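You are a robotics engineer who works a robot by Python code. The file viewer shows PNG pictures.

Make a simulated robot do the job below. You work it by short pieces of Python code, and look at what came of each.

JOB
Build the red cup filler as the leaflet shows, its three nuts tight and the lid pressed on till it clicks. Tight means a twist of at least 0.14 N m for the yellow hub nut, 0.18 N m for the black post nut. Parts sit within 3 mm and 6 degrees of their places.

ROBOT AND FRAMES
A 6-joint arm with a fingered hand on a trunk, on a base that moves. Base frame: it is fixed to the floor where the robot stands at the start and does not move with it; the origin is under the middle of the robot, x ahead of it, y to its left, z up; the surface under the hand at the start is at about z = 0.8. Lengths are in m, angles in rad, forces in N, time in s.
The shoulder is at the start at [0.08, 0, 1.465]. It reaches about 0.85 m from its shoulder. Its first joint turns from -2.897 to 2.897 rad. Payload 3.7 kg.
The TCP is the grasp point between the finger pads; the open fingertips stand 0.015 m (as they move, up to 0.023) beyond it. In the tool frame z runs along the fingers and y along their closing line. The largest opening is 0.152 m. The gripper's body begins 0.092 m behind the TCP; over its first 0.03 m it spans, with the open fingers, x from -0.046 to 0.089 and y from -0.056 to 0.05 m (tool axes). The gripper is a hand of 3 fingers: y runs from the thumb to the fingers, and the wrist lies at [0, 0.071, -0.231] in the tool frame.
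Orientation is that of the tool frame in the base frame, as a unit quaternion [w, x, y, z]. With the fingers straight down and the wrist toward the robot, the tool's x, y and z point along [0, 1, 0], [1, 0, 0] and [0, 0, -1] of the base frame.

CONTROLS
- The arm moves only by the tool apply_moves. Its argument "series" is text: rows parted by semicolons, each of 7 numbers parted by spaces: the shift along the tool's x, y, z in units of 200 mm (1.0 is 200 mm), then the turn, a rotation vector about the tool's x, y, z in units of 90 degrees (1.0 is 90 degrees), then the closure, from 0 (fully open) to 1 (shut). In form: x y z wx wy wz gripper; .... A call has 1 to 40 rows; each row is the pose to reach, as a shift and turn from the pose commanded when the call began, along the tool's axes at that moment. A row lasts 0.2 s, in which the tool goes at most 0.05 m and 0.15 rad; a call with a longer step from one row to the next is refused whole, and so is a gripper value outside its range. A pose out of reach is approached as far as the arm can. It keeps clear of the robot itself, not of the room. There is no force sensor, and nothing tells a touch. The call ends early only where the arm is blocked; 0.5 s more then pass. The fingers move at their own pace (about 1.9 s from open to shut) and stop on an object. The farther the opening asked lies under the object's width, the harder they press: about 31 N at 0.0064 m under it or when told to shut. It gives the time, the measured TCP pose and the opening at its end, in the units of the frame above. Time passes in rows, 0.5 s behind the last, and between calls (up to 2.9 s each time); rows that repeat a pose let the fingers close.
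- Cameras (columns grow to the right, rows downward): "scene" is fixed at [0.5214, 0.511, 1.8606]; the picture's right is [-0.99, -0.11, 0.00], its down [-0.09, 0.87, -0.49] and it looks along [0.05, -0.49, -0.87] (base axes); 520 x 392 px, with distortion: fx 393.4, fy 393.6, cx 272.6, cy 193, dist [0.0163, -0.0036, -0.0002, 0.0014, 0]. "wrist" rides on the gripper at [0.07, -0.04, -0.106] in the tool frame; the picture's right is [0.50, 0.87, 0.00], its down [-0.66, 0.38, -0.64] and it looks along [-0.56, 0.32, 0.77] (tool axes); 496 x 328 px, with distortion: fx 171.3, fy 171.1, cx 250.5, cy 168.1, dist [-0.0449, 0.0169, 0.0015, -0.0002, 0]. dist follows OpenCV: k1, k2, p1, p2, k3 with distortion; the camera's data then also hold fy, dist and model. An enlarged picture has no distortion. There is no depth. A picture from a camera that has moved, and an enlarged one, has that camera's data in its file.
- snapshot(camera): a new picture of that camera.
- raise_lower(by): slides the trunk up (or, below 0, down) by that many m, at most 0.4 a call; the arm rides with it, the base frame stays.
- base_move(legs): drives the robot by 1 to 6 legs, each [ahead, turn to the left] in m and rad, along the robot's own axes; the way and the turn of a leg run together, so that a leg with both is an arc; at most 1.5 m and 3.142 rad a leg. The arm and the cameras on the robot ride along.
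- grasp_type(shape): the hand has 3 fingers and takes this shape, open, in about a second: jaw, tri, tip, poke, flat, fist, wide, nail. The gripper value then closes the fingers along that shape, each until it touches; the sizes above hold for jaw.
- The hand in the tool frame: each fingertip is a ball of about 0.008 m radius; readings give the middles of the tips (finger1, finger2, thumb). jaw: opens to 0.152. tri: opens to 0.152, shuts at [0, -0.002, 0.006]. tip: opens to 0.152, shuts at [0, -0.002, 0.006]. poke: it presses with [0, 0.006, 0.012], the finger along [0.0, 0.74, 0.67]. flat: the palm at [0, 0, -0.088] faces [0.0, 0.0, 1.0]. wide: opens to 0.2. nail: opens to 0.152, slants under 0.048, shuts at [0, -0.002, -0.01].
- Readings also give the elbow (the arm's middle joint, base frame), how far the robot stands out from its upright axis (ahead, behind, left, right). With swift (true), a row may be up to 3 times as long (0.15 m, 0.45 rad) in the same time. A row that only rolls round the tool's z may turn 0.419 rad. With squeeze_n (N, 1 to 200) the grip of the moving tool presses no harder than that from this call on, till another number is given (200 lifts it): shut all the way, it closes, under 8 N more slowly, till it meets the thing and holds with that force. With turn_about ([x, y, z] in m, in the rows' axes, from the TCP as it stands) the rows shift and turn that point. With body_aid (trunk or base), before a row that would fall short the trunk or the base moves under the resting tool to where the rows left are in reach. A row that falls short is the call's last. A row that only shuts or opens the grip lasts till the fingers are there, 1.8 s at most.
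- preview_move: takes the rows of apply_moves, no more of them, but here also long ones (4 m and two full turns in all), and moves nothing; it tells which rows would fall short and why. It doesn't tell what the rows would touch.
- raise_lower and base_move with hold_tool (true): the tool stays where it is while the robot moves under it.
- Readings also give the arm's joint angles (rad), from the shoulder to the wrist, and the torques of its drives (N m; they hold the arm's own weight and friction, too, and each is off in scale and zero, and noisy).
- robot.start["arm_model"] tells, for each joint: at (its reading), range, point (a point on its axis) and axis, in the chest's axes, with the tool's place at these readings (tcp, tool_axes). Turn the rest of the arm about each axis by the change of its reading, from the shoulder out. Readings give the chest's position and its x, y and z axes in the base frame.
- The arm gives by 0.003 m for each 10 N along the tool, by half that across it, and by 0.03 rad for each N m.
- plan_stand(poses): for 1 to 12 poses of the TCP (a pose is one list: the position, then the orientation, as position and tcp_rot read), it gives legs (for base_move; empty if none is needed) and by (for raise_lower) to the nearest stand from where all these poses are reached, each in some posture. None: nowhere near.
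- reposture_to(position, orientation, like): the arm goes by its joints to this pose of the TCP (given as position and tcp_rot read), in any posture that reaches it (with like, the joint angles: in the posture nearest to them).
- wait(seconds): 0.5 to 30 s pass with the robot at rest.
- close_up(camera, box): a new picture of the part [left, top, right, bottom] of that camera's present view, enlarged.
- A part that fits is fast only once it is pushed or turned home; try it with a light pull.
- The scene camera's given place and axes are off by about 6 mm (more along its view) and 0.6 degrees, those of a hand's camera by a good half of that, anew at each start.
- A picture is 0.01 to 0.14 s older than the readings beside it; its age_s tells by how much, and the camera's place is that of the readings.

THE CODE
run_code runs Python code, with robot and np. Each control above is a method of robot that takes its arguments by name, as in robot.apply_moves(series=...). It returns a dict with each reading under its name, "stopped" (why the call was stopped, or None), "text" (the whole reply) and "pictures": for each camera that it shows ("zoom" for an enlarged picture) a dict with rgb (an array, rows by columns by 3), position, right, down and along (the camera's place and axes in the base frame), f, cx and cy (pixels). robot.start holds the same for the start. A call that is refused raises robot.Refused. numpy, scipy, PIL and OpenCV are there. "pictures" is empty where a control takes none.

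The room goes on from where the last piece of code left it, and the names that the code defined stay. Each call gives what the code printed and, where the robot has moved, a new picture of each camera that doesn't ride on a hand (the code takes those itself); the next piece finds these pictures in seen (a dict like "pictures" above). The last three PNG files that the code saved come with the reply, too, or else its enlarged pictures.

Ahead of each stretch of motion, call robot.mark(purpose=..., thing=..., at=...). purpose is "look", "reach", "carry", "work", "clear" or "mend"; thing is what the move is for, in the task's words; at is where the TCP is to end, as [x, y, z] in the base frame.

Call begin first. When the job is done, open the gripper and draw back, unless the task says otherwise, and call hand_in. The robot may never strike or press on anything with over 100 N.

Request:
begin()

```text
The code runs in /workdir/runs/start0.
clock: 0.0
position: [0.3271, -0.415, 0.9878]
tcp_rot: [0.001, 0.707, 0.707, 0.0]
width: 0.152
shape: jaw
fingertips: [[0.0726, 0.0412, 0.0067], [-0.0724, 0.0412, 0.0059], [-0.0006, -0.0837, 0.0063]]
joint angles: [0.918, 0.756, 0.0, 0.86, -0.6, -2.011, -1.07]
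joint torques: [0.12, 11.8, 0.24, 2.65, -0.42, -0.31, -0.14]
elbow: [0.2397, -0.2071, 1.2445]
trunk travel left (down, up): [-0.825, 0.015]
robot x, y, heading: [0.0002, 0.0034, -0.002]
stands out: [0.458, 0.268, 0.304, 0.501]
chest position: [0.0001, 0.0003, 1.4655]
chest axes: [[1.0, 0.0, 0.0], [0.0, 1.0, 0.0001], [0.0, -0.0001, 1.0]]
at 0 s; pictures: scene
```

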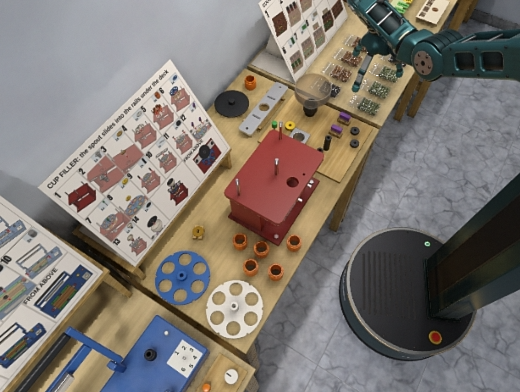

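```python
from PIL import Image
import json
print(robot.start.keys())
print(robot.start['arm_model'])
print(robot.start['text'])
def save(p,name):
    Image.fromarray(np.asarray(p['rgb']).astype(np.uint8)).save(name)
def cu(cam,box,name):
    r=robot.close_up(camera=cam,box=box)
    p=r['pictures']['zoom']
    save(p,name)
    return p
p=cu('scene',[30,50,240,270],'leaf.png')
print({k:(v if k!='rgb' else v.shape) for k,v in p.items()})
p=cu('scene',[200,60,380,200],'parts1.png')
p=cu('scene',[140,180,340,345],'parts2.png')
```

```text
dict_keys(['stopped', 'text', 'clock', 'position', 'tcp_rot', 'width', 'shape', 'fingertips', 'joint angles', 'joint torques', 'elbow', 'trunk travel left (down, up)', 'robot x, y, heading', 'stands out', 'chest position', 'chest axes', 'pictures', 'arm_model'])
{'at': [0.91822, 0.7566, 0.0, 0.86027, -0.59952, -2.0101, -1.06919], 'range': [[-2.86234, 2.86234], [-1.15192, 2.16421], [0.0, 0.0], [0.03491, 2.56563], [-2.86234, 2.86234], [-2.00713, 0.95993], [-3.00197, 3.00197]], 'point': [[0.08, 0.0002, 0.0983], [0.08, 0.0002, 0.0001], [0.1227, -0.0556, -0.0744], [0.2377, -0.2062, -0.224], [0.2895, -0.2739, -0.2552], [0.3975, -0.4152, -0.247], [0.3525, -0.4152, -0.3006]], 'axis': [[0.0, -0.0001, -1.0], [-0.7945, -0.6073, 0.0001], [0.0, 0.0, 0.0], [-0.7945, -0.6073, 0.0001], [0.6066, -0.7936, 0.0462], [-0.6717, -0.4806, 0.5637], [-0.6428, -0.0001, -0.766]], 'slides': [False, False, False, False, False, False, False], 'tcp': [0.3268, -0.4152, -0.4776], 'tool_axes': [[0.0, 1.0, -0.0002], [1.0, 0.0, 0.0], [0.0, -0.0002, -1.0]]}
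clock: 0.0
position: [0.3271, -0.415, 0.9878]
tcp_rot: [0.001, 0.707, 0.707, 0.0]
width: 0.152
shape: jaw
fingertips: [[0.0726, 0.0412, 0.0067], [-0.0724, 0.0412, 0.0059], [-0.0006, -0.0837, 0.0063]]
joint angles: [0.918, 0.756, 0.0, 0.86, -0.6, -2.011, -1.07]
joint torques: [0.12, 11.8, 0.24, 2.65, -0.42, -0.31, -0.14]
elbow: [0.2397, -0.2071, 1.2445]
trunk travel left (down, up): [-0.825, 0.015]
robot x, y, heading: [0.0002, 0.0034, -0.002]
stands out: [0.458, 0.268, 0.304, 0.501]
chest position: [0.0001, 0.0003, 1.4655]
chest axes: [[1.0, 0.0, 0.0], [0.0, 1.0, 0.0001], [0.0, -0.0001, 1.0]]
{'position': array([0.5214, 0.511 , 1.8606]), 'right': array([-0.9941, -0.1082,  0.    ]), 'down': array([-0.0942,  0.8657, -0.4916]), 'along': array([ 0.0532, -0.4887, -0.8708]), 'f': 701.8, 'cx': 488.1, 'cy': 254.2, 'age_s': 0.047, 'rgb': (392, 520, 3)}
at 0 s; pictures: leaf.png, parts1.png, parts2.png
```

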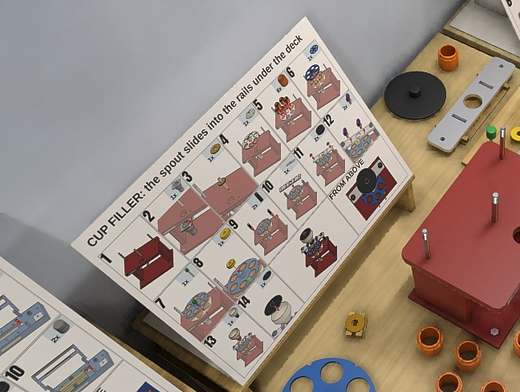

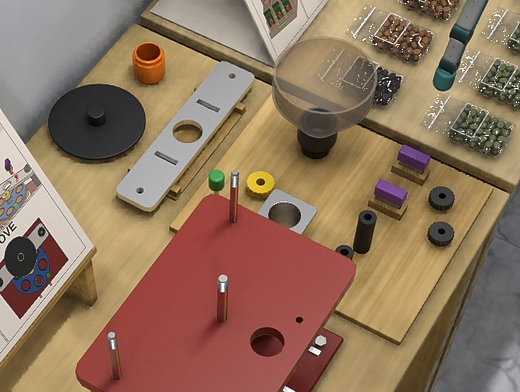

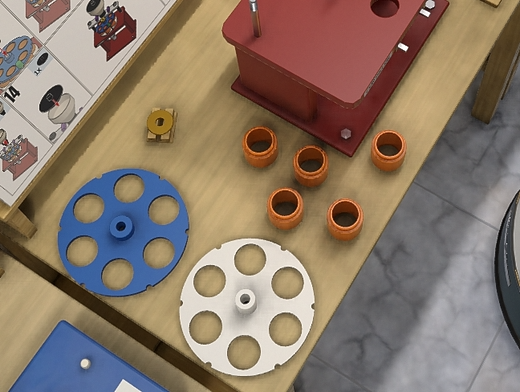

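```python
import cv2
def proj(p,X):
    X=np.atleast_2d(np.asarray(X,float))-p['position']
    z=X@p['along']
    x=X@p['right']/z; y=X@p['down']/z
    if 'dist' in p and p['dist'] is not None:
        k1,k2,p1,p2,k3=p['dist']; r2=x*x+y*y
        rad=1+k1*r2+k2*r2*r2+k3*r2**3
        x,y=x*rad+2*p1*x*y+p2*(r2+2*x*x), y*rad+p1*(r2+2*y*y)+2*p2*x*y
    return np.stack([p['f']*x+p['cx'],p.get('fy',p['f'])*y+p['cy']],1)
def ray(p,u,v):
    if 'dist' in p and p['dist'] is not None:
        K=np.array([[p['f'],0,p['cx']],[0,p.get('fy',p['f']),p['cy']],[0,0,1.]])
        x,y=cv2.undistortPoints(np.array([[[u,v]]],float),K,np.array(p['dist'],float))[0,0]
    else:
        x=(u-p['cx'])/p['f'];y=(v-p['cy'])/p['f']
    d=p['along']+x*p['right']+y*p['down']
    return d/np.linalg.norm(d)
def onz(p,u,v,z):
    d=ray(p,u,v);t=(z-p['position'][2])/d[2]
    return p['position']+t*d
sc=robot.start['pictures']['scene']
print({k:(v if k!='rgb' else v.shape) for k,v in sc.items()})
# mosaic at 6x
tiles=[]
W,H=84,63
for y in range(45,280,55):
    for x in range(30,240,74):
        r=robot.close_up(camera='scene',box=[x,y,x+W,y+H])
        tiles.append(r['pictures']['zoom'])
print(len(tiles),tiles[0]['f'],tiles[0]['rgb'].shape)
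def mosaic(tiles,f,u0,v0,w,h):
    acc=np.zeros((h,w,3));cnt=np.zeros((h,w,1))
    for t in tiles:
        s=f/t['f']
        M=np.array([[s,0,-t['cx']*s-u0],[0,s,-t['cy']*s-v0]])
        im=cv2.warpAffine(t['rgb'].astype(np.float32),M,(w,h),flags=cv2.INTER_CUBIC)
        m=np.zeros(t['rgb'].shape[:2],np.float32);m[3:-3,3:-3]=1
        m=cv2.warpAffine(m,M,(w,h),flags=cv2.INTER_NEAREST)[...,None]
        acc+=im*m;cnt+=m
    return np.clip(acc/np.maximum(cnt,1),0,255).astype(np.uint8)
S=6
M=mosaic(tiles,393.4*S,(30-272.6)*S,(45-193)*S,230*S,240*S)
Image.fromarray(M).save('leafbig.png')
```

```text
{'position': array([0.5214, 0.511 , 1.8606]), 'right': array([-0.9941, -0.1082,  0.    ]), 'down': array([-0.0942,  0.8657, -0.4916]), 'along': array([ 0.0532, -0.4887, -0.8708]), 'f': 393.4, 'cx': 272.6, 'cy': 193.0, 'fy': 393.6, 'dist': array([ 0.0163, -0.0036, -0.0002,  0.0014,  0.    ]), 'model': 'radial', 'age_s': 0.047, 'rgb': (392, 520, 3)}
15 2451.1 (392, 520, 3)
at 0 s; pictures: leafbig.png
```

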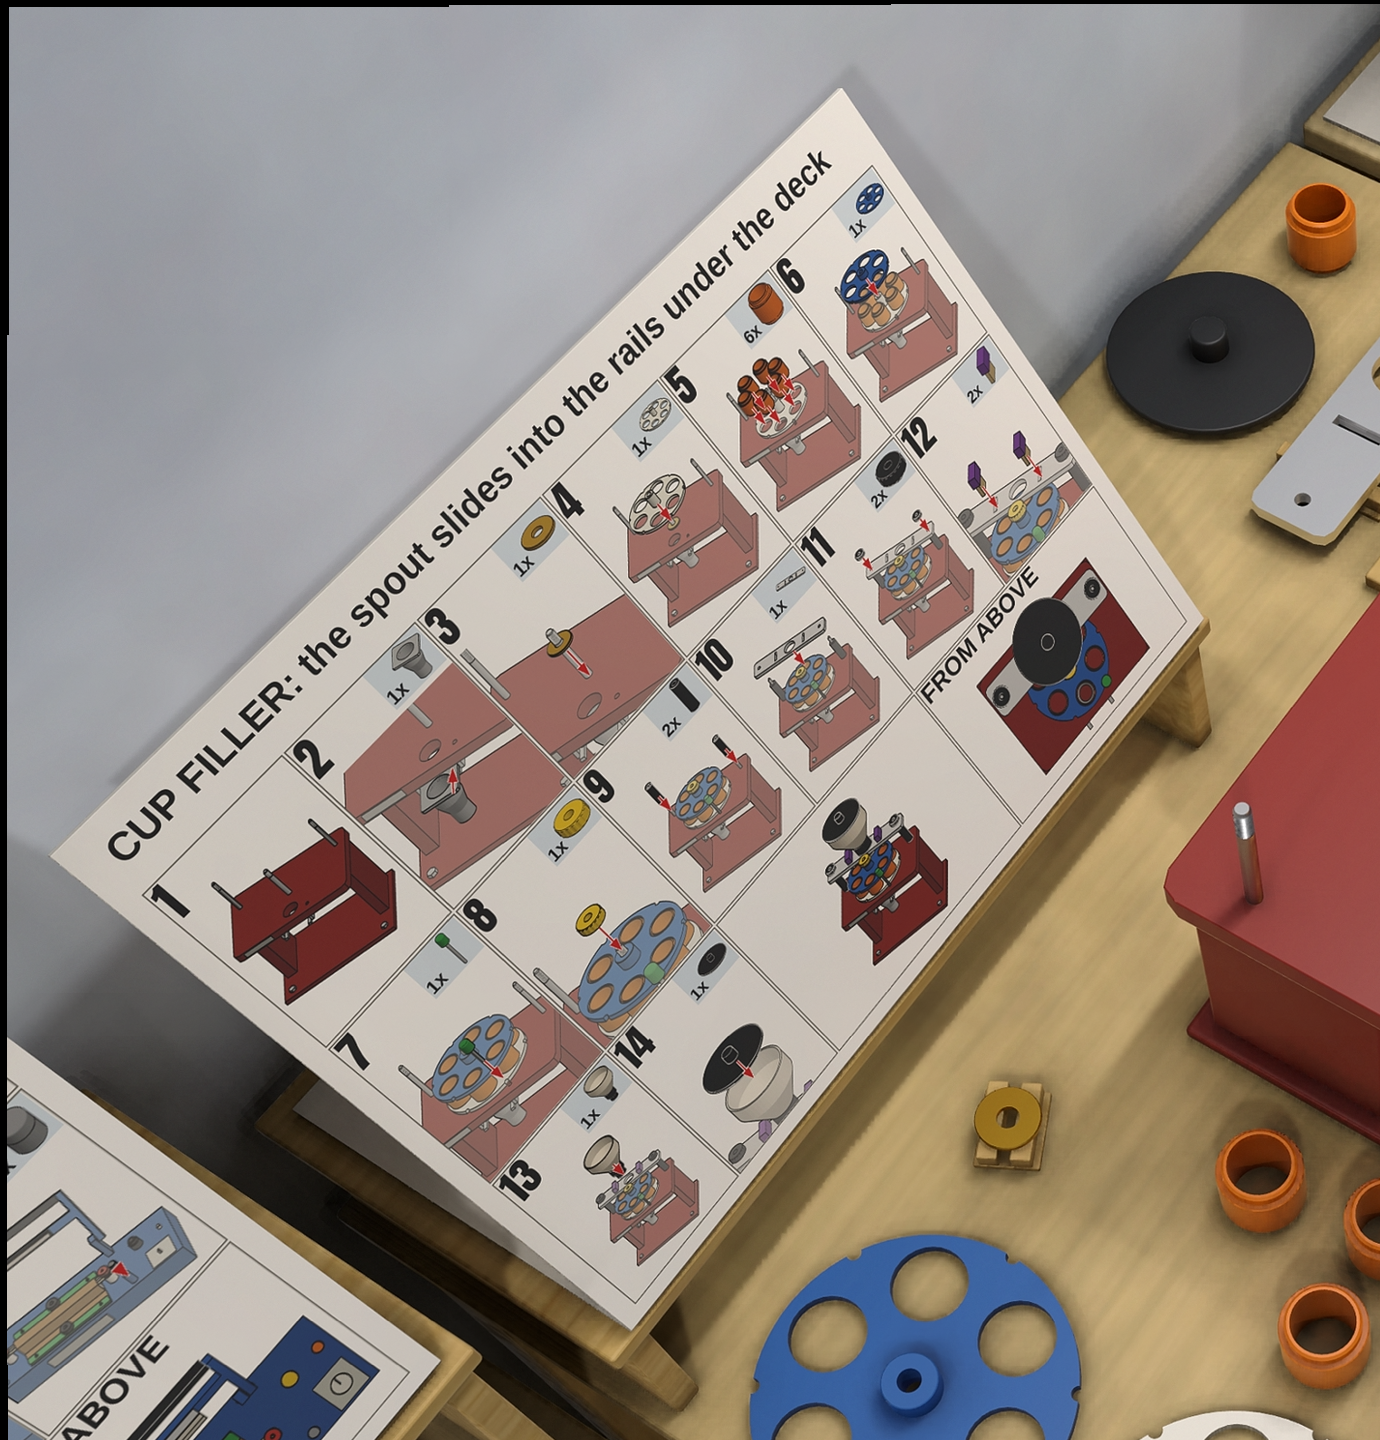

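```python
src=np.float32([[50,856],[841,88],[1203,620],[635,1328]])
Wd,Hd=2400,1560
Hm=cv2.getPerspectiveTransform(src,np.float32([[0,0],[Wd,0],[Wd,Hd],[0,Hd]]))
Rr=cv2.warpPerspective(M,Hm,(Wd,Hd),flags=cv2.INTER_CUBIC)
Image.fromarray(Rr[150:1100,:1250]).save('l1.png')
Image.fromarray(Rr[150:1100,1150:]).save('l2.png')
Image.fromarray(Rr[1040:,:]).save('l3.png')
```

```text
at 0 s; pictures: l1.png, l2.png
```

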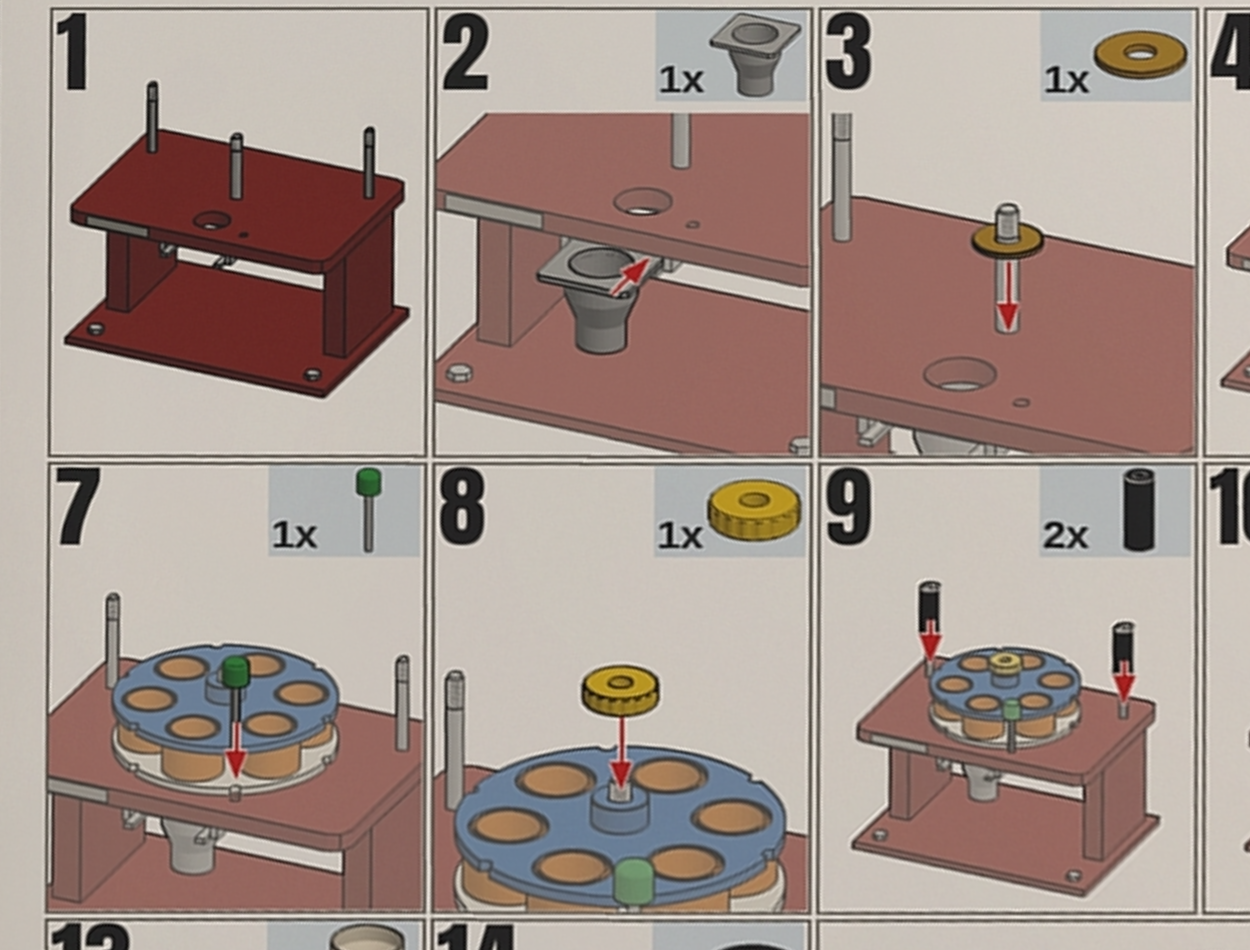

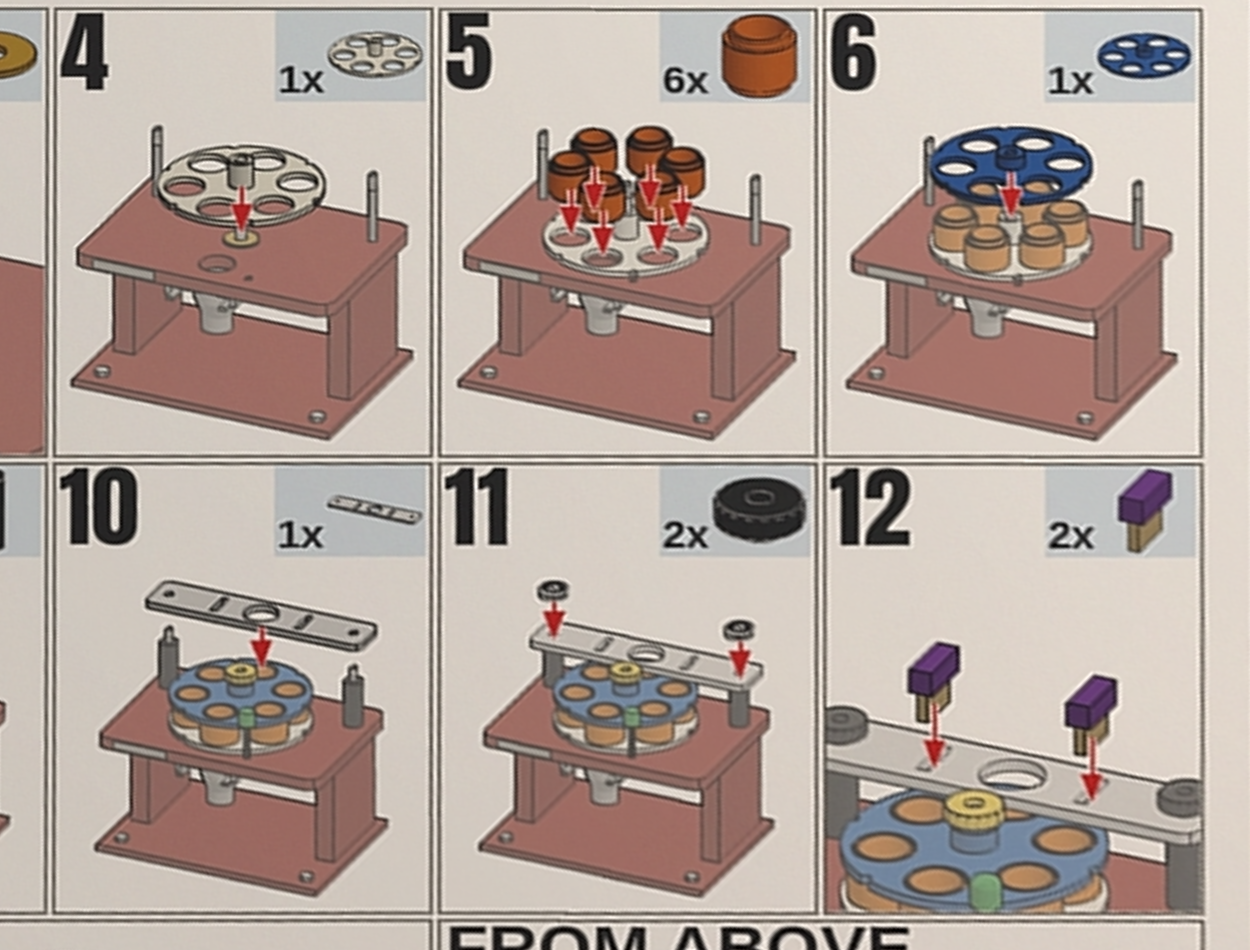

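```python
Image.fromarray(Rr[1040:,:1900]).save('l3.png')
def bigview(cam,box,S=6,name=None):
    l,t,r,b=box
    base=robot.snapshot(camera=cam)['pictures'][cam]
    h,w=base['rgb'].shape[:2]
    W,H=w/S,h/S
    tl=[]
    ys=np.arange(t,b-H*0.1,H*0.85);xs=np.arange(l,r-W*0.1,W*0.85)
    for y in ys:
        for x in xs:
            x=min(x,w-W);yy=min(y,h-H)
            tl.append(robot.close_up(camera=cam,box=[int(x),int(yy),int(x+W),int(yy+H)])['pictures']['zoom'])
    u0=(l-base['cx'])*S;v0=(t-base['cy'])*S
    im=mosaic(tl,base['f']*S,u0,v0,int((r-l)*S),int((b-t)*S))
    p=dict(position=base['position'],right=base['right'],down=base['down'],along=base['along'],f=base['f']*S,cx=-u0,cy=-v0,rgb=im)
    if name: save(p,name)
    return p
A0=bigview('scene',[205,60,385,200],name='A0.png')
B0=bigview('scene',[145,160,335,345],name='B0.png')
```

```text
at 0 s; pictures: l3.png, A0.png, B0.png
```

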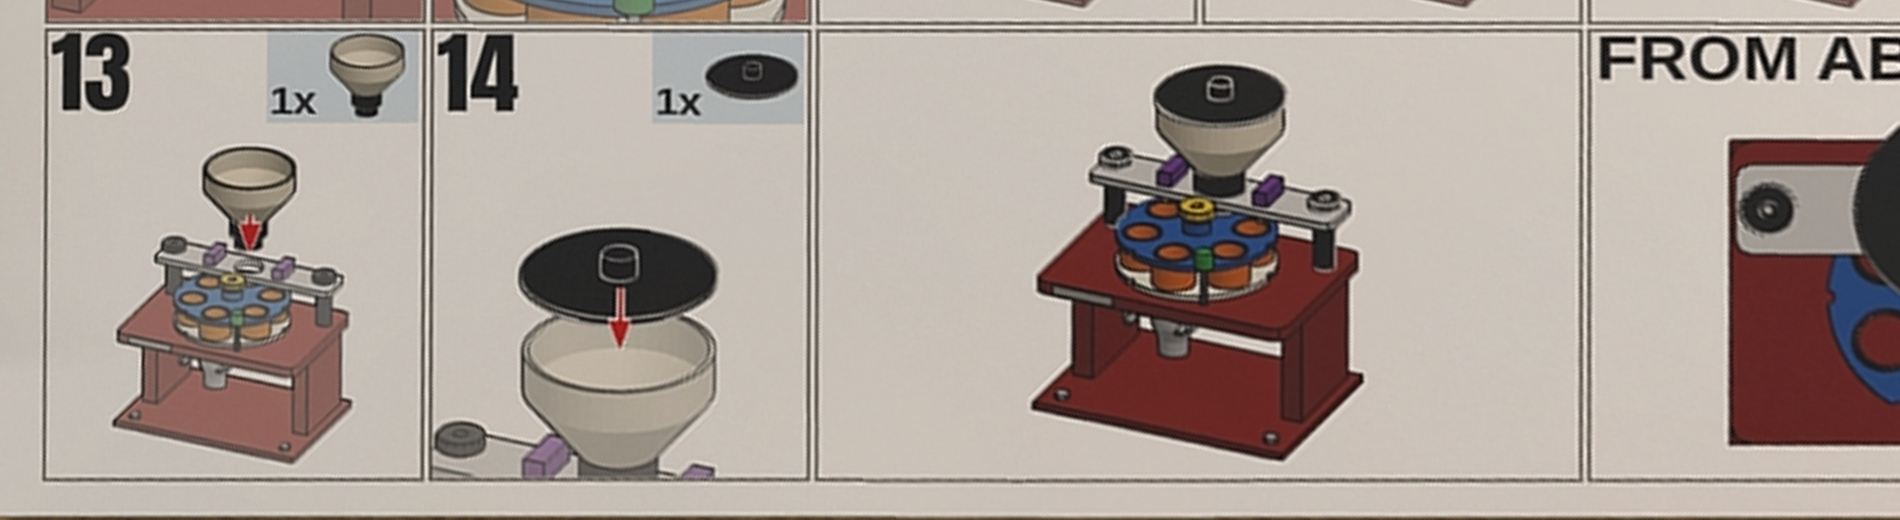

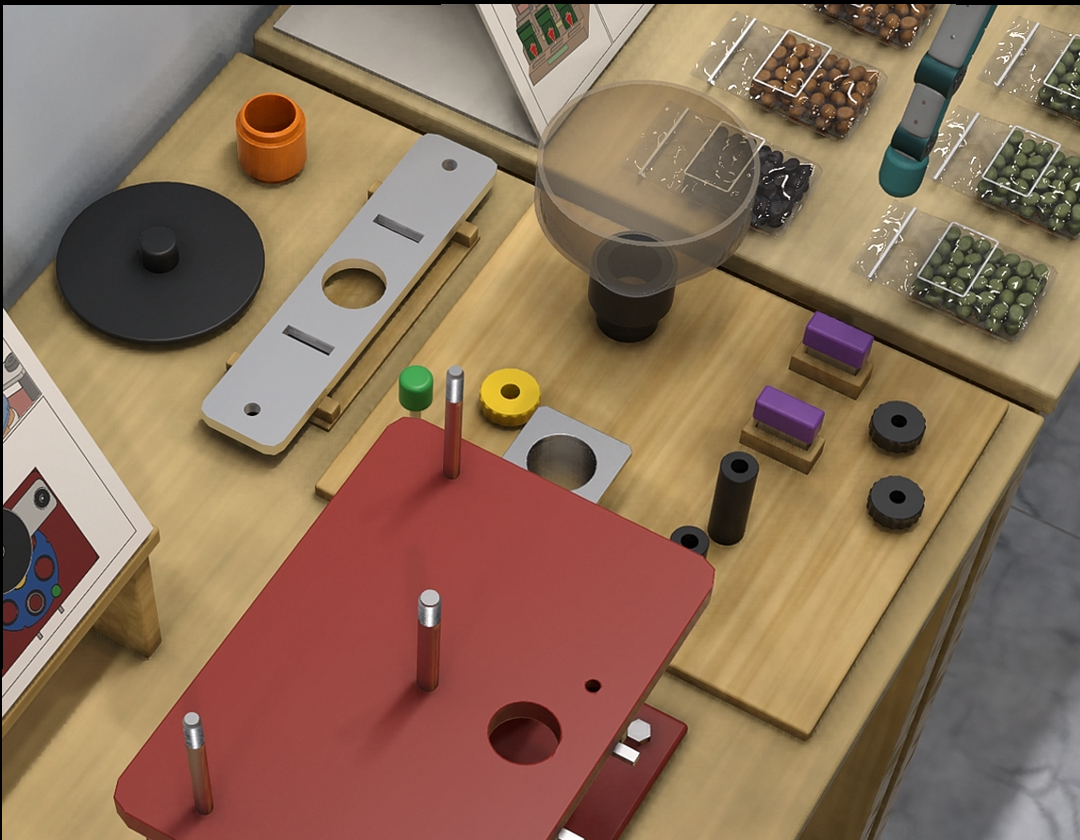

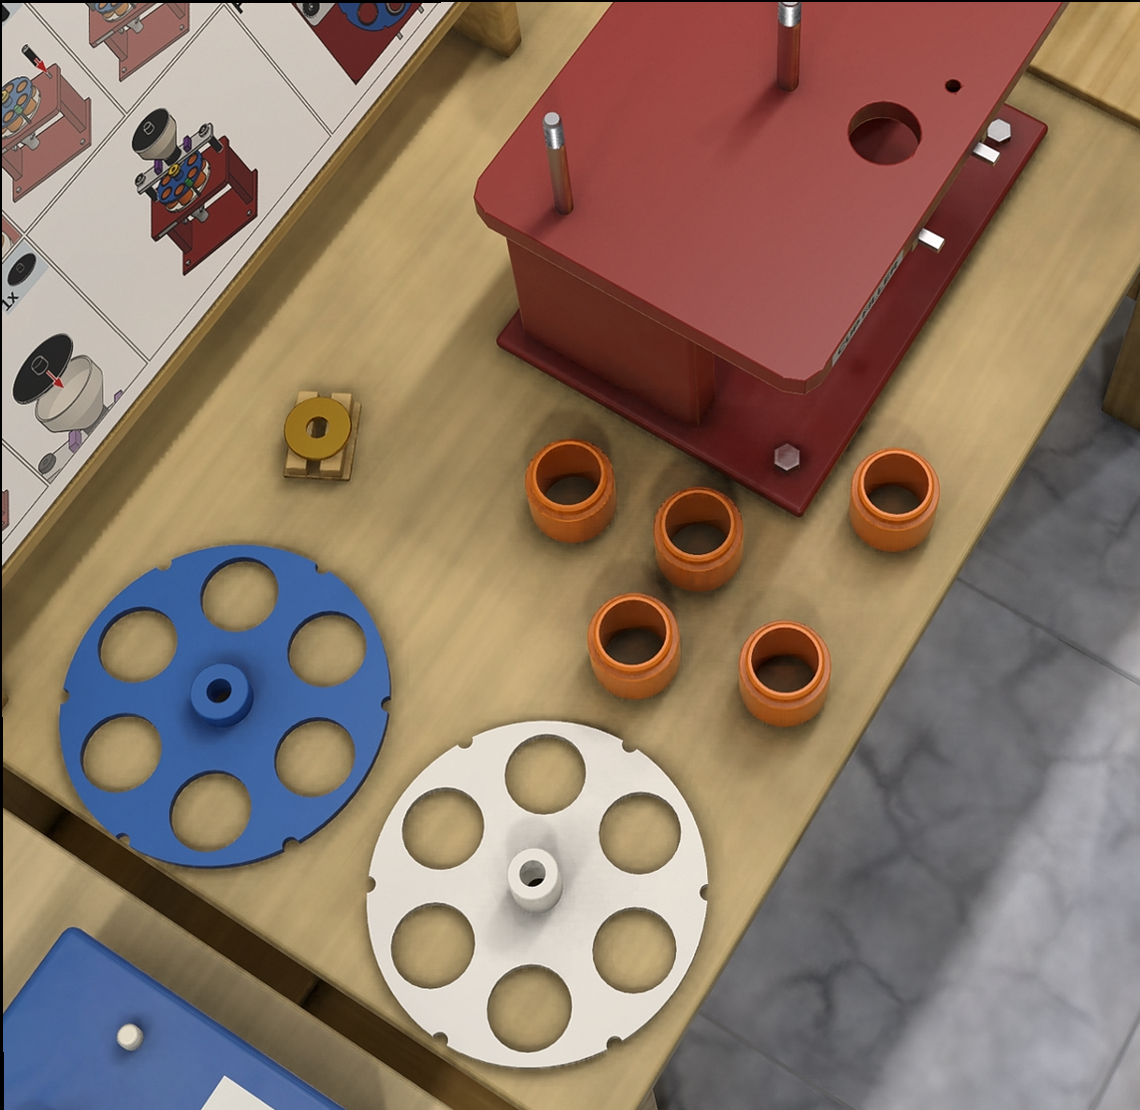

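```python
Image.fromarray(cv2.resize(Rr[1060:1540,1570:2370],None,fx=1.6,fy=1.6,interpolation=cv2.INTER_CUBIC)).save('l4.png')
W0=bigview('wrist',[0,0,496,328],S=3,name='W0.png')
print({k:(v if k!='rgb' else v.shape) for k,v in W0.items()})
```

```text
{'position': array([ 0.2865, -0.3445,  1.0924]), 'right': array([8.663e-01, 4.996e-01, 4.000e-04]), 'down': array([ 0.3821, -0.6631,  0.6437]), 'along': array([ 0.3218, -0.5575, -0.7653]), 'f': 513.9000000000001, 'cx': 751.5, 'cy': 504.29999999999995, 'rgb': (984, 1488, 3)}
at 0 s; pictures: l4.png, W0.png
```

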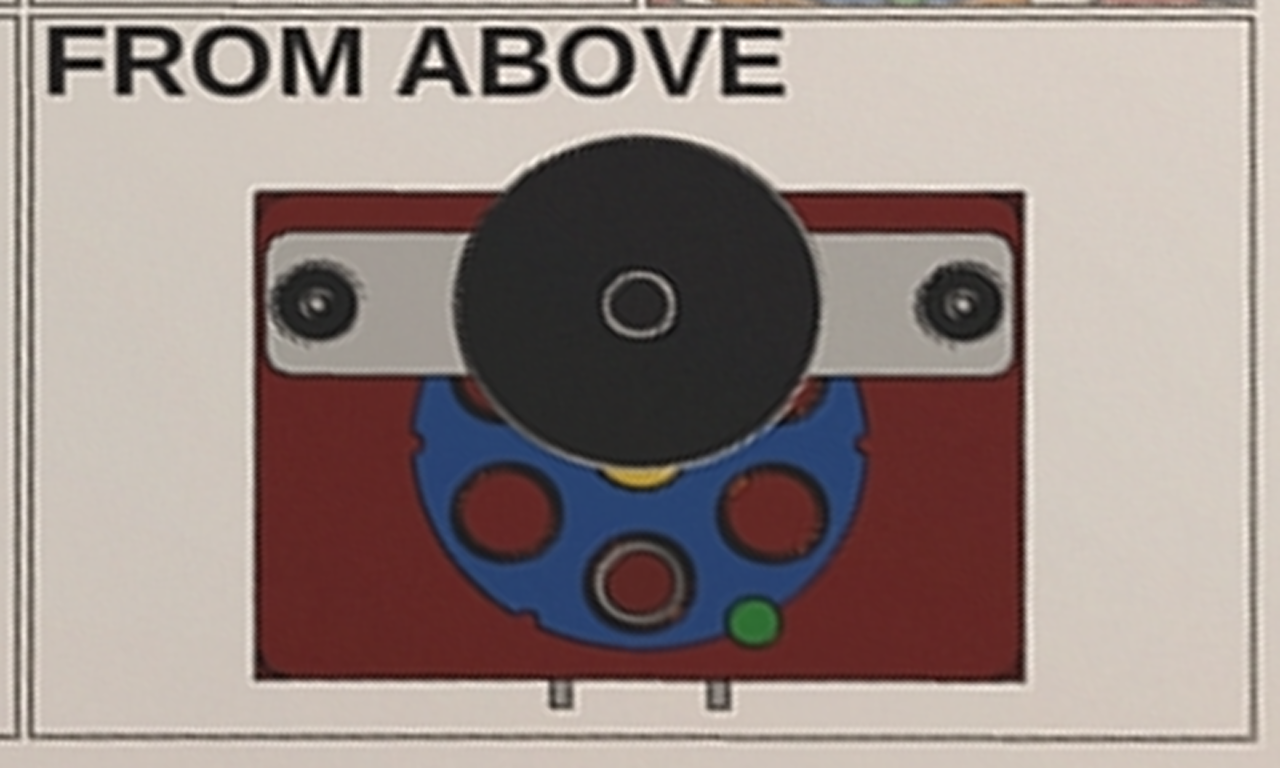

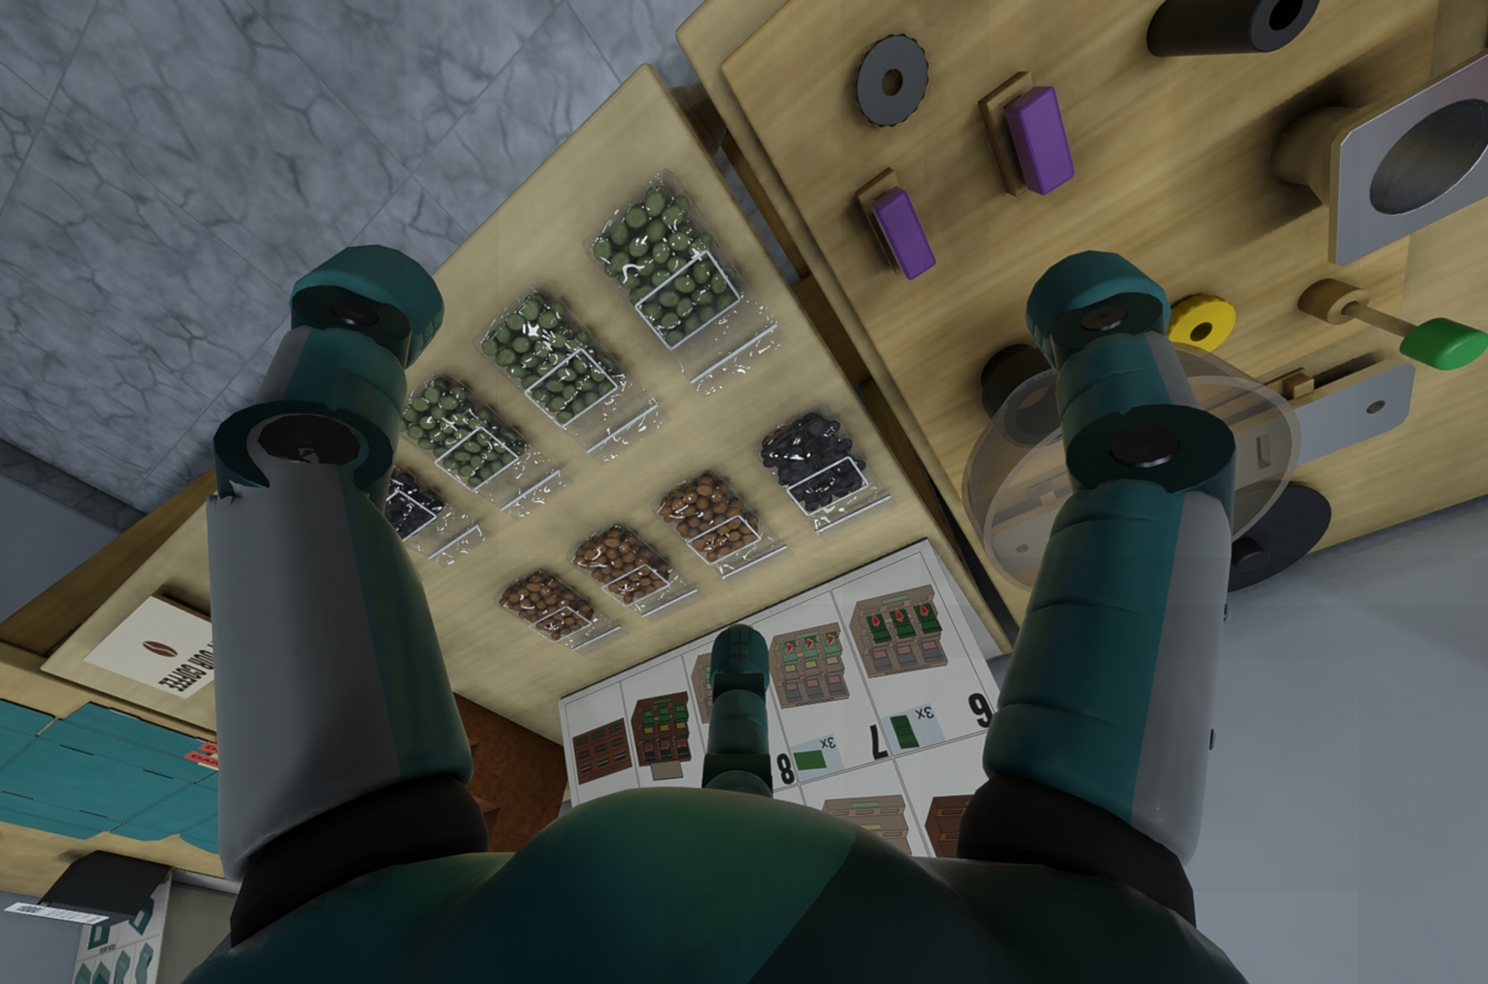

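```python
np.set_printoptions(precision=4,suppress=True,linewidth=150)
def tri(*obs):
    A=np.zeros((3,3));b=np.zeros(3);L=[]
    for p,u,v in obs:
        d=ray(p,u,v);P=np.eye(3)-np.outer(d,d);A+=P;b+=P@p['position'];L.append((P,p['position']))
    X=np.linalg.solve(A,b)
    return X,[round(float(np.linalg.norm(P@(X-c)))*1000,1) for P,c in L]
for n,a,w in [('traycorner',(1008,401),(722,67)),('tablecorner',(1043,415),(678,36)),('bnut',(898,420),(892,82)),('ynut',(510,391),(1201,331)),('bridgehole',(252,408),(1376,406)),('spacer',(739,466),(1286,12)),('pin',(416,378),(1465,345)),('bridgehole2',(450,164),(1021,548)),('spout c',(632,447),(1340,263)),('spout c2',(543,405),(1340,263)),('spout c3',(632,447),(1342,133))]:
    print(n,*tri((A0,*a),(W0,*w)))
for n,uv in [('tabcorner near',(1043,415)),('tabcorner far',(245,53))]:
    print(n,onz(A0,*uv,0.8))
for n,uv in [('edge1',(1140,285)),('edge2',(655,1085)),('base c1',(497,343)),('base c2',(803,512)),('base c3',(1048,125))]:
    print(n,onz(B0,*uv,0.8))
```

```text
traycorner [ 0.2787 -0.3494  0.8356] [2.6, 2.6]
tablecorner [ 0.2584 -0.3496  0.8264] [1.5, 1.5]
bnut [ 0.3383 -0.3222  0.8423] [4.8, 4.8]
ynut [ 0.5493 -0.3219  0.8309] [8.8, 8.8]
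bridgehole [ 0.6905 -0.2967  0.8259] [9.9, 9.9]
spacer [ 0.4261 -0.2531  0.8765] [5.6, 5.6]
pin [ 0.597  -0.2765  0.8886] [9.8, 9.8]
bridgehole2 [ 0.6012 -0.4873  0.8262] [10.8, 10.8]
spout c [ 0.4952 -0.2734  0.8815] [13.8, 13.8]
spout c2 [ 0.5298 -0.2811  0.8726] [8.4, 8.4]
spout c3 [ 0.4808 -0.2592  0.8731] [8.0, 8.0]
tabcorner near [ 0.2533 -0.3718  0.8   ]
tabcorner far [ 0.7445 -0.6073  0.8   ]
edge1 [ 0.3926 -0.0545  0.8   ]
edge2 [0.5861 0.3519 0.8   ]
base c1 [0.7104 0.0128 0.8   ]
base c2 [0.5496 0.0859 0.8   ]
base c3 [ 0.4435 -0.144   0.8   ]
at 0 s; pictures: none, as the robot has not moved
```

```python
from scipy.spatial.transform import Rotation as Rot
from scipy.optimize import least_squares
def camR(p): return np.stack([p['right'],p['down'],p['along']],1)
def corr(p,c):
    R=camR(p);U,_,Vt=np.linalg.svd(R);R=U@Vt
    q=dict(p);q['position']=p['position']+R@c[:3]
    R2=R@Rot.from_rotvec(c[3:]).as_matrix()
    q['right'],q['down'],q['along']=R2.T
    return q
pts=[('traycorner',(1008,401),(722,67)),('tablecorner',(1043,415),(678,36)),('bnut',(898,420),(892,82)),('ynut',(510,391),(1201,331)),('bridgehole',(252,408),(1376,406)),('spacer',(739,466),(1286,12)),('pin',(416,378),(1465,345)),('bridgehole2',(450,164),(1021,548))]
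X0=np.array([tri((A0,*a),(W0,*w))[0] for n,a,w in pts])
def res(x):
    a=corr(A0,x[:6]);w=corr(W0,x[6:12]);X=x[12:].reshape(-1,3)
    r=[((proj(a,X)-np.array([p[1] for p in pts]))/2).ravel(),((proj(w,X)-np.array([p[2] for p in pts]))/2).ravel(),x[:3]/0.006,x[3:6]/0.008,x[6:9]/0.003,x[9:12]/0.005]
    return np.concatenate(r)
s=least_squares(res,np.r_[np.zeros(12),X0.ravel()])
print(s.x[:12]);print(s.x[12:].reshape(-1,3));print(s.fun)
```

```text
[-0.0007  0.0048  0.0017 -0.0108  0.0008 -0.002  -0.0005  0.0011 -0.0003 -0.001   0.0007  0.0017]
[[ 0.2755 -0.3501  0.8061]
 [ 0.2539 -0.3508  0.7959]
 [ 0.3389 -0.3192  0.8194]
 [ 0.5534 -0.3166  0.8185]
 [ 0.6942 -0.2905  0.8163]
 [ 0.4297 -0.2457  0.8629]
 [ 0.6006 -0.2698  0.8794]
 [ 0.6035 -0.4834  0.8156]]
[ 0.2124  0.0642 -0.0517 -0.0107  0.2356  0.1307 -0.0869 -0.1402 -0.0023 -0.0051 -0.6804 -0.5803  0.3856  0.7376 -0.0139 -0.0603  0.1243  0.0867
 -0.0313 -0.0174  0.1233  0.1395 -0.034  -0.1581 -0.0006 -0.0063 -0.2603 -0.4615  0.1001  0.6865  0.0068 -0.0821 -0.1117  0.7958  0.2914 -1.3488
  0.1009 -0.2462 -0.1618  0.3829 -0.0994 -0.1957  0.1367  0.3442]
at 0 s; pictures: none, as the robot has not moved
```

```python
cS=s.x[:6].copy();cW=s.x[6:12].copy()
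A=corr(A0,cS);B=corr(B0,cS)
e1=onz(A,1043,415,0.8);e2=onz(B,655,1085,0.8);e3=onz(B,1140,285,0.8)
print(e1,e2,e3,np.degrees(np.arctan2(*(e2-e1)[1::-1])))
b1=onz(B,497,341,0.806);b2=onz(B,803,510,0.806);b3=onz(B,1048,124,0.806)
print(b1,b2,b3,np.linalg.norm(b1-b2),np.linalg.norm(b3-b2),np.degrees(np.arctan2(*(b2-b3)[1::-1])),np.degrees(np.arctan2(*(b1-b2)[1::-1])))
TH=np.arctan2(*(b2-b3)[1::-1])-np.pi/2
def setframe(th):
    global TH,RB
    TH=th;RB=Rot.from_euler('z',th).as_matrix()
setframe(TH)
def toB(X): return np.asarray(X)@RB   # bench frame: (v depth,u left,z)
def toW(X): return np.asarray(X)@RB.T
print(toB(b1),toB(b2),toB(b3),toB(e1),toB(e2))
for z in (0.90,0.91,0.92,0.93,0.94):
    print(z,[toB(onz(P,*uv,z))[:2] for P,uv in [(A,(452,474)),(A,(428,685)),(A,(203,808)),(A,(593,686)),(A,(524,733))]])
def ortho(p,z,v0,v1,u0,u1,res=0.0005):
    vs=np.arange(v1,v0,-res);us=np.arange(u1,u0,-res)
    U,V=np.meshgrid(us,vs)
    X=toW(np.stack([V.ravel(),U.ravel(),np.full(U.size,z)],1))
    uv=proj(p,X).reshape(*U.shape,2).astype(np.float32)
    im=cv2.remap(p['rgb'],uv[...,0],uv[...,1],cv2.INTER_CUBIC)
    for v in np.arange(np.ceil(v0/0.05)*0.05,v1,0.05):
        y=int(round((v1-v)/res));cv2.line(im,(0,y),(12,y),(255,255,0),1);cv2.putText(im,'%.2f'%v,(14,y+4),0,0.4,(255,255,0),1)
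    for u in np.arange(np.ceil(u0/0.05)*0.05,u1,0.05):
        x=int(round((u1-u)/res));cv2.line(im,(x,0),(x,12),(255,255,0),1);cv2.putText(im,'%.2f'%u,(x-15,24),0,0.4,(255,255,0),1)
    return im
F0=bigview('scene',[140,50,400,350],S=6);F=corr(F0,cS)
Image.fromarray(ortho(F,0.805,0.35,0.95,-0.28,0.65,0.0006)).save('o.png')
```

```text
[ 0.2549 -0.3474  0.8   ] [0.5833 0.3673 0.8   ] [ 0.3918 -0.0352  0.8   ] 65.32421489949888
[0.7058 0.0337 0.806 ] [0.5472 0.1051 0.806 ] [ 0.4429 -0.1202  0.806 ] 0.17386169970964543 0.24823620753135497 65.15811176425836 -24.238339431817064
[0.6263 0.3271 0.806 ] [0.4525 0.3252 0.806 ] [0.4525 0.077  0.806 ] [ 0.3772 -0.2082  0.8   ] [0.375  0.5784 0.8   ]
0.9 [array([0.604 , 0.0639]), array([0.5508, 0.1764]), array([0.6055, 0.2873]), array([0.4834, 0.1363]), array([0.4986, 0.1757])]
0.91 [array([0.6004, 0.0704]), array([0.5477, 0.1817]), array([0.6018, 0.2915]), array([0.4811, 0.142 ]), array([0.4961, 0.1811])]
0.92 [array([0.5968, 0.0769]), array([0.5447, 0.187 ]), array([0.5982, 0.2956]), array([0.4787, 0.1478]), array([0.4936, 0.1864])]
0.93 [array([0.5932, 0.0834]), array([0.5416, 0.1924]), array([0.5946, 0.2998]), array([0.4763, 0.1535]), array([0.4911, 0.1917])]
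0.94 [array([0.5895, 0.0899]), array([0.5385, 0.1977]), array([0.5909, 0.304 ]), array([0.474 , 0.1593]), array([0.4886, 0.1971])]
at 0 s; pictures: o.png
```

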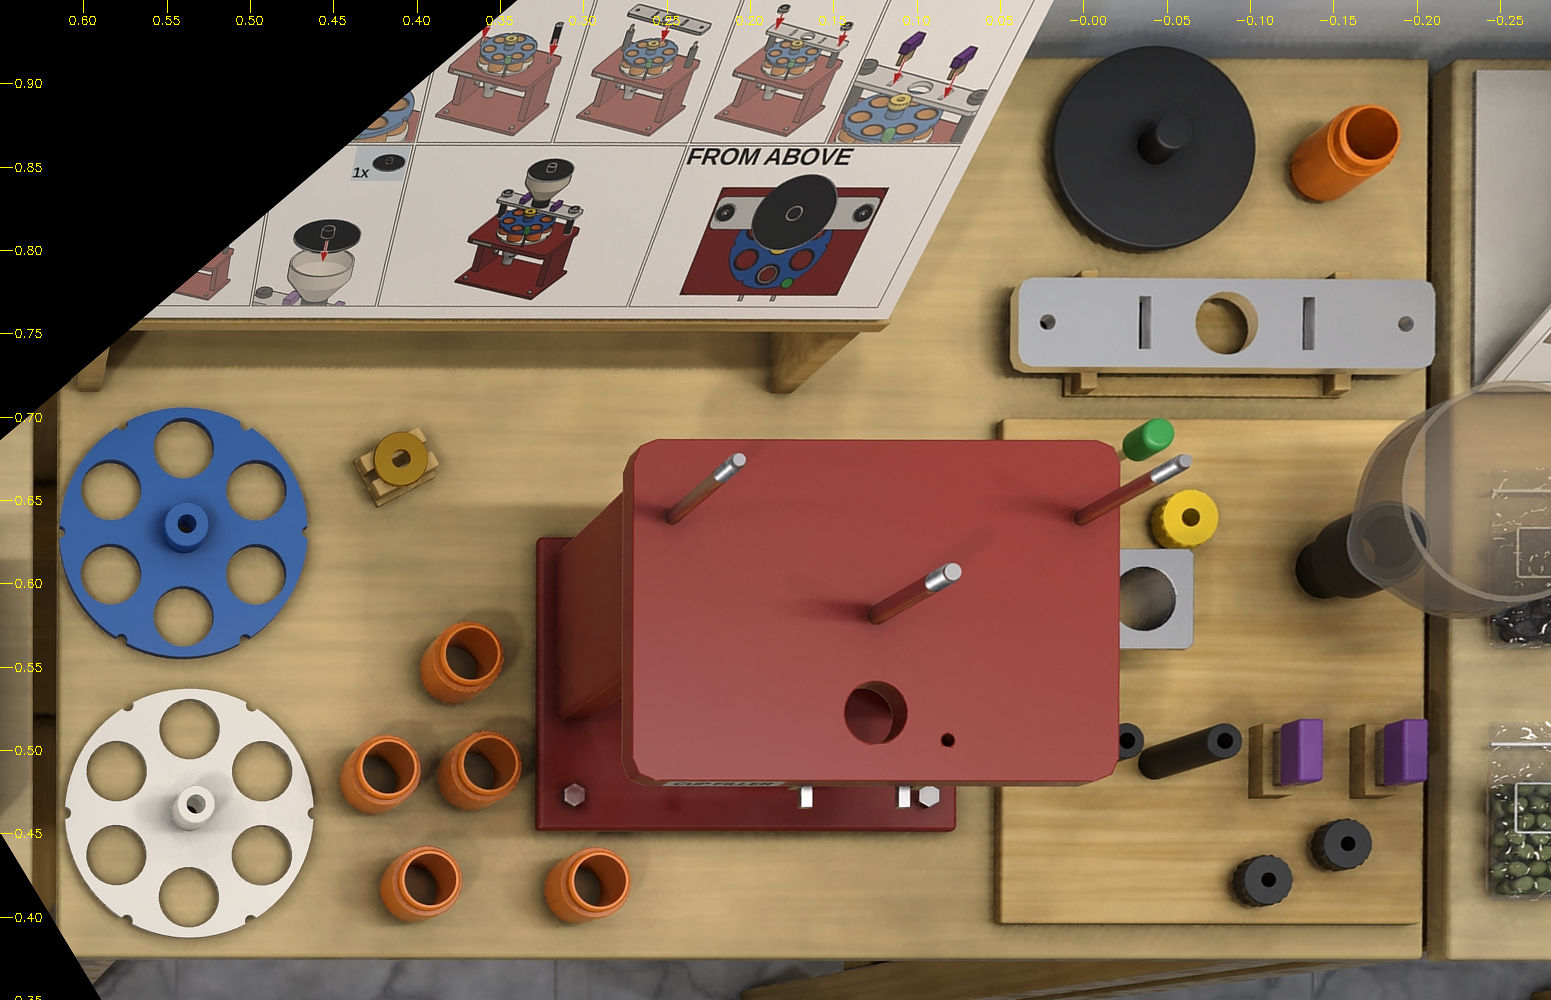

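```python
am=robot.start['arm_model']
q0=np.array(am['at']);QR=np.array(am['range']);PT=np.array(am['point']);AX=np.array(am['axis'])
JI=[0,1,3,4,5,6]
tcp0=np.array(am['tcp']);R0=np.array(am['tool_axes']).T
U_,_,V_=np.linalg.svd(R0);R0=U_@V_
def rod(a,t):
    K=np.array([[0,-a[2],a[1]],[a[2],0,-a[0]],[-a[1],a[0],0]]);return np.eye(3)+np.sin(t)*K+(1-np.cos(t))*K@K
for i in JI: AX[i]/=np.linalg.norm(AX[i])
def fk(q,full=False):
    R=np.eye(3);t=np.zeros(3);ps=[];ax=[]
    for i in JI:
        ps.append(R@PT[i]+t);ax.append(R@AX[i])
        Ri=rod(AX[i],q[i]-q0[i]);t=t+R@(PT[i]-Ri@PT[i]);R=R@Ri
    if full: return R@tcp0+t,R@R0,np.array(ps),np.array(ax)
    return R@tcp0+t,R@R0
def ik(p,R,qi,it=60,lim=True):
    q=np.array(qi,float)
    for k in range(it):
        pp,RR,ps,ax=fk(q,True)
        e=np.r_[p-pp,0.2*Rot.from_matrix(R@RR.T).as_rotvec()]
        if np.linalg.norm(e)<2e-5: break
        J=np.vstack([np.cross(ax,pp-ps).T,0.2*ax.T])
        dq=J.T@np.linalg.solve(J@J.T+1e-5*np.eye(6),e)
        m=np.abs(dq).max()
        if m>0.4:dq*=0.4/m
        q[JI]+=dq
        if lim:q=np.clip(q,QR[:,0],QR[:,1])
    return q,np.linalg.norm(e)
for k in ['position','tcp_rot','joint angles','chest position']: print(robot.start[k])
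# hand pose in the bench frame: yaw = direction of tool y (deg from +v), fingers down
def Rdown(yaw):
    a=np.radians(yaw);y=np.array([np.cos(a),np.sin(a),0]);z=np.array([0,0,-1.]);return np.stack([np.cross(y,z),y,z],1)
def chest(v,u,h,z): # bench frame pose of the chest; h heading rel. bench (deg)
    return np.array([v,u,z]),Rot.from_euler('z',h,degrees=True).as_matrix()
def ikB(p,R,ch,qi,**k):
    return ik(ch[1].T@(np.asarray(p)-ch[0]),ch[1].T@R,qi,**k)
def allsol(p,R,ch,n=12,seed=0):
    rs=np.random.RandomState(seed);out=[]
    pl=ch[1].T@(np.asarray(p)-ch[0])
    for k in range(n):
        qi=rs.uniform(QR[:,0],QR[:,1]);qi[0]=-np.arctan2(pl[1],pl[0]-0.08);qi[1]=0.5;qi[3]=1.0
        q,e=ikB(p,R,ch,qi)
        if e<1e-4 and not any(np.abs(q-o).max()<0.05 for o in out): out.append(q)
    return out
print('start yaw',np.degrees(-TH), toB(robot.start['position']))
for z in (1.465,1.35,1.25):
  ch=chest(0,0,-np.degrees(TH),z)
  print(z)
  for yaw in range(0,360,30):
    print(yaw,[np.round(o,2).tolist() for o in allsol([0.54,0.2,1.0],Rdown(yaw),ch)])
```

```text
[0.3271, -0.415, 0.9878]
[0.001, 0.707, 0.707, 0.0]
[0.918, 0.756, 0.0, 0.86, -0.6, -2.011, -1.07]
[0.0001, 0.0003, 1.4655]
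start yaw 24.841888235741635 [ 0.4712 -0.2392  0.9878]
1.465
0 []
30 []
60 []
90 [[-0.04, 0.76, 0.0, 0.9, -0.66, -1.94, -1.26]]
120 [[-0.05, 0.61, 0.0, 1.18, -0.71, -1.72, -1.75]]
150 [[-0.03, 0.5, 0.0, 1.39, -0.57, -1.47, -2.22]]
180 [[0.04, 0.43, 0.0, 1.51, -0.26, -1.29, -2.76]]
210 [[0.12, 0.42, 0.0, 1.53, 0.14, -1.26, 2.93]]
240 [[0.2, 0.47, 0.0, 1.44, 0.49, -1.41, 2.38]]
270 [[0.23, 0.58, 0.0, 1.25, 0.68, -1.64, 1.89]]
300 [[0.23, 0.71, 0.0, 1.0, 0.7, -1.88, 1.41]]
330 []
1.35
0 []
30 []
60 []
90 []
120 [[-0.05, 0.72, 0.0, 1.44, -0.78, -1.98, -2.0]]
150 [[-0.03, 0.62, 0.0, 1.63, -0.58, -1.78, -2.42]]
180 [[0.04, 0.57, 0.0, 1.74, -0.25, -1.65, -2.85]]
210 [[0.12, 0.56, 0.0, 1.76, 0.14, -1.63, 2.99]]
240 [[0.2, 0.6, 0.0, 1.67, 0.49, -1.73, 2.55]]
270 [[0.23, 0.69, 0.0, 1.5, 0.73, -1.91, 2.13]]
300 []
330 []
1.25
0 []
30 []
60 []
90 []
120 []
150 [[-0.03, 0.81, 0.0, 1.7, -0.63, -1.99, -2.57]]
180 [[0.04, 0.76, 0.0, 1.82, -0.27, -1.91, -2.92]]
210 []
240 [[0.2, 0.79, 0.0, 1.75, 0.53, -1.96, 2.68]]
270 []
300 []
330 []
at 0 s; pictures: none, as the robot has not moved
```

```python
H0=bigview('scene',[330,0,450,110],S=8,name='H0.png')
Image.fromarray(cv2.resize(Rr[160:610,40:1200],None,fx=1.6,fy=1.6,interpolation=cv2.INTER_CUBIC)).save('l5.png')
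r0=bigview('scene',[275,165,325,215],S=16,name='r0.png')
```

```text
at 0 s; pictures: H0.png, l5.png, r0.png
```

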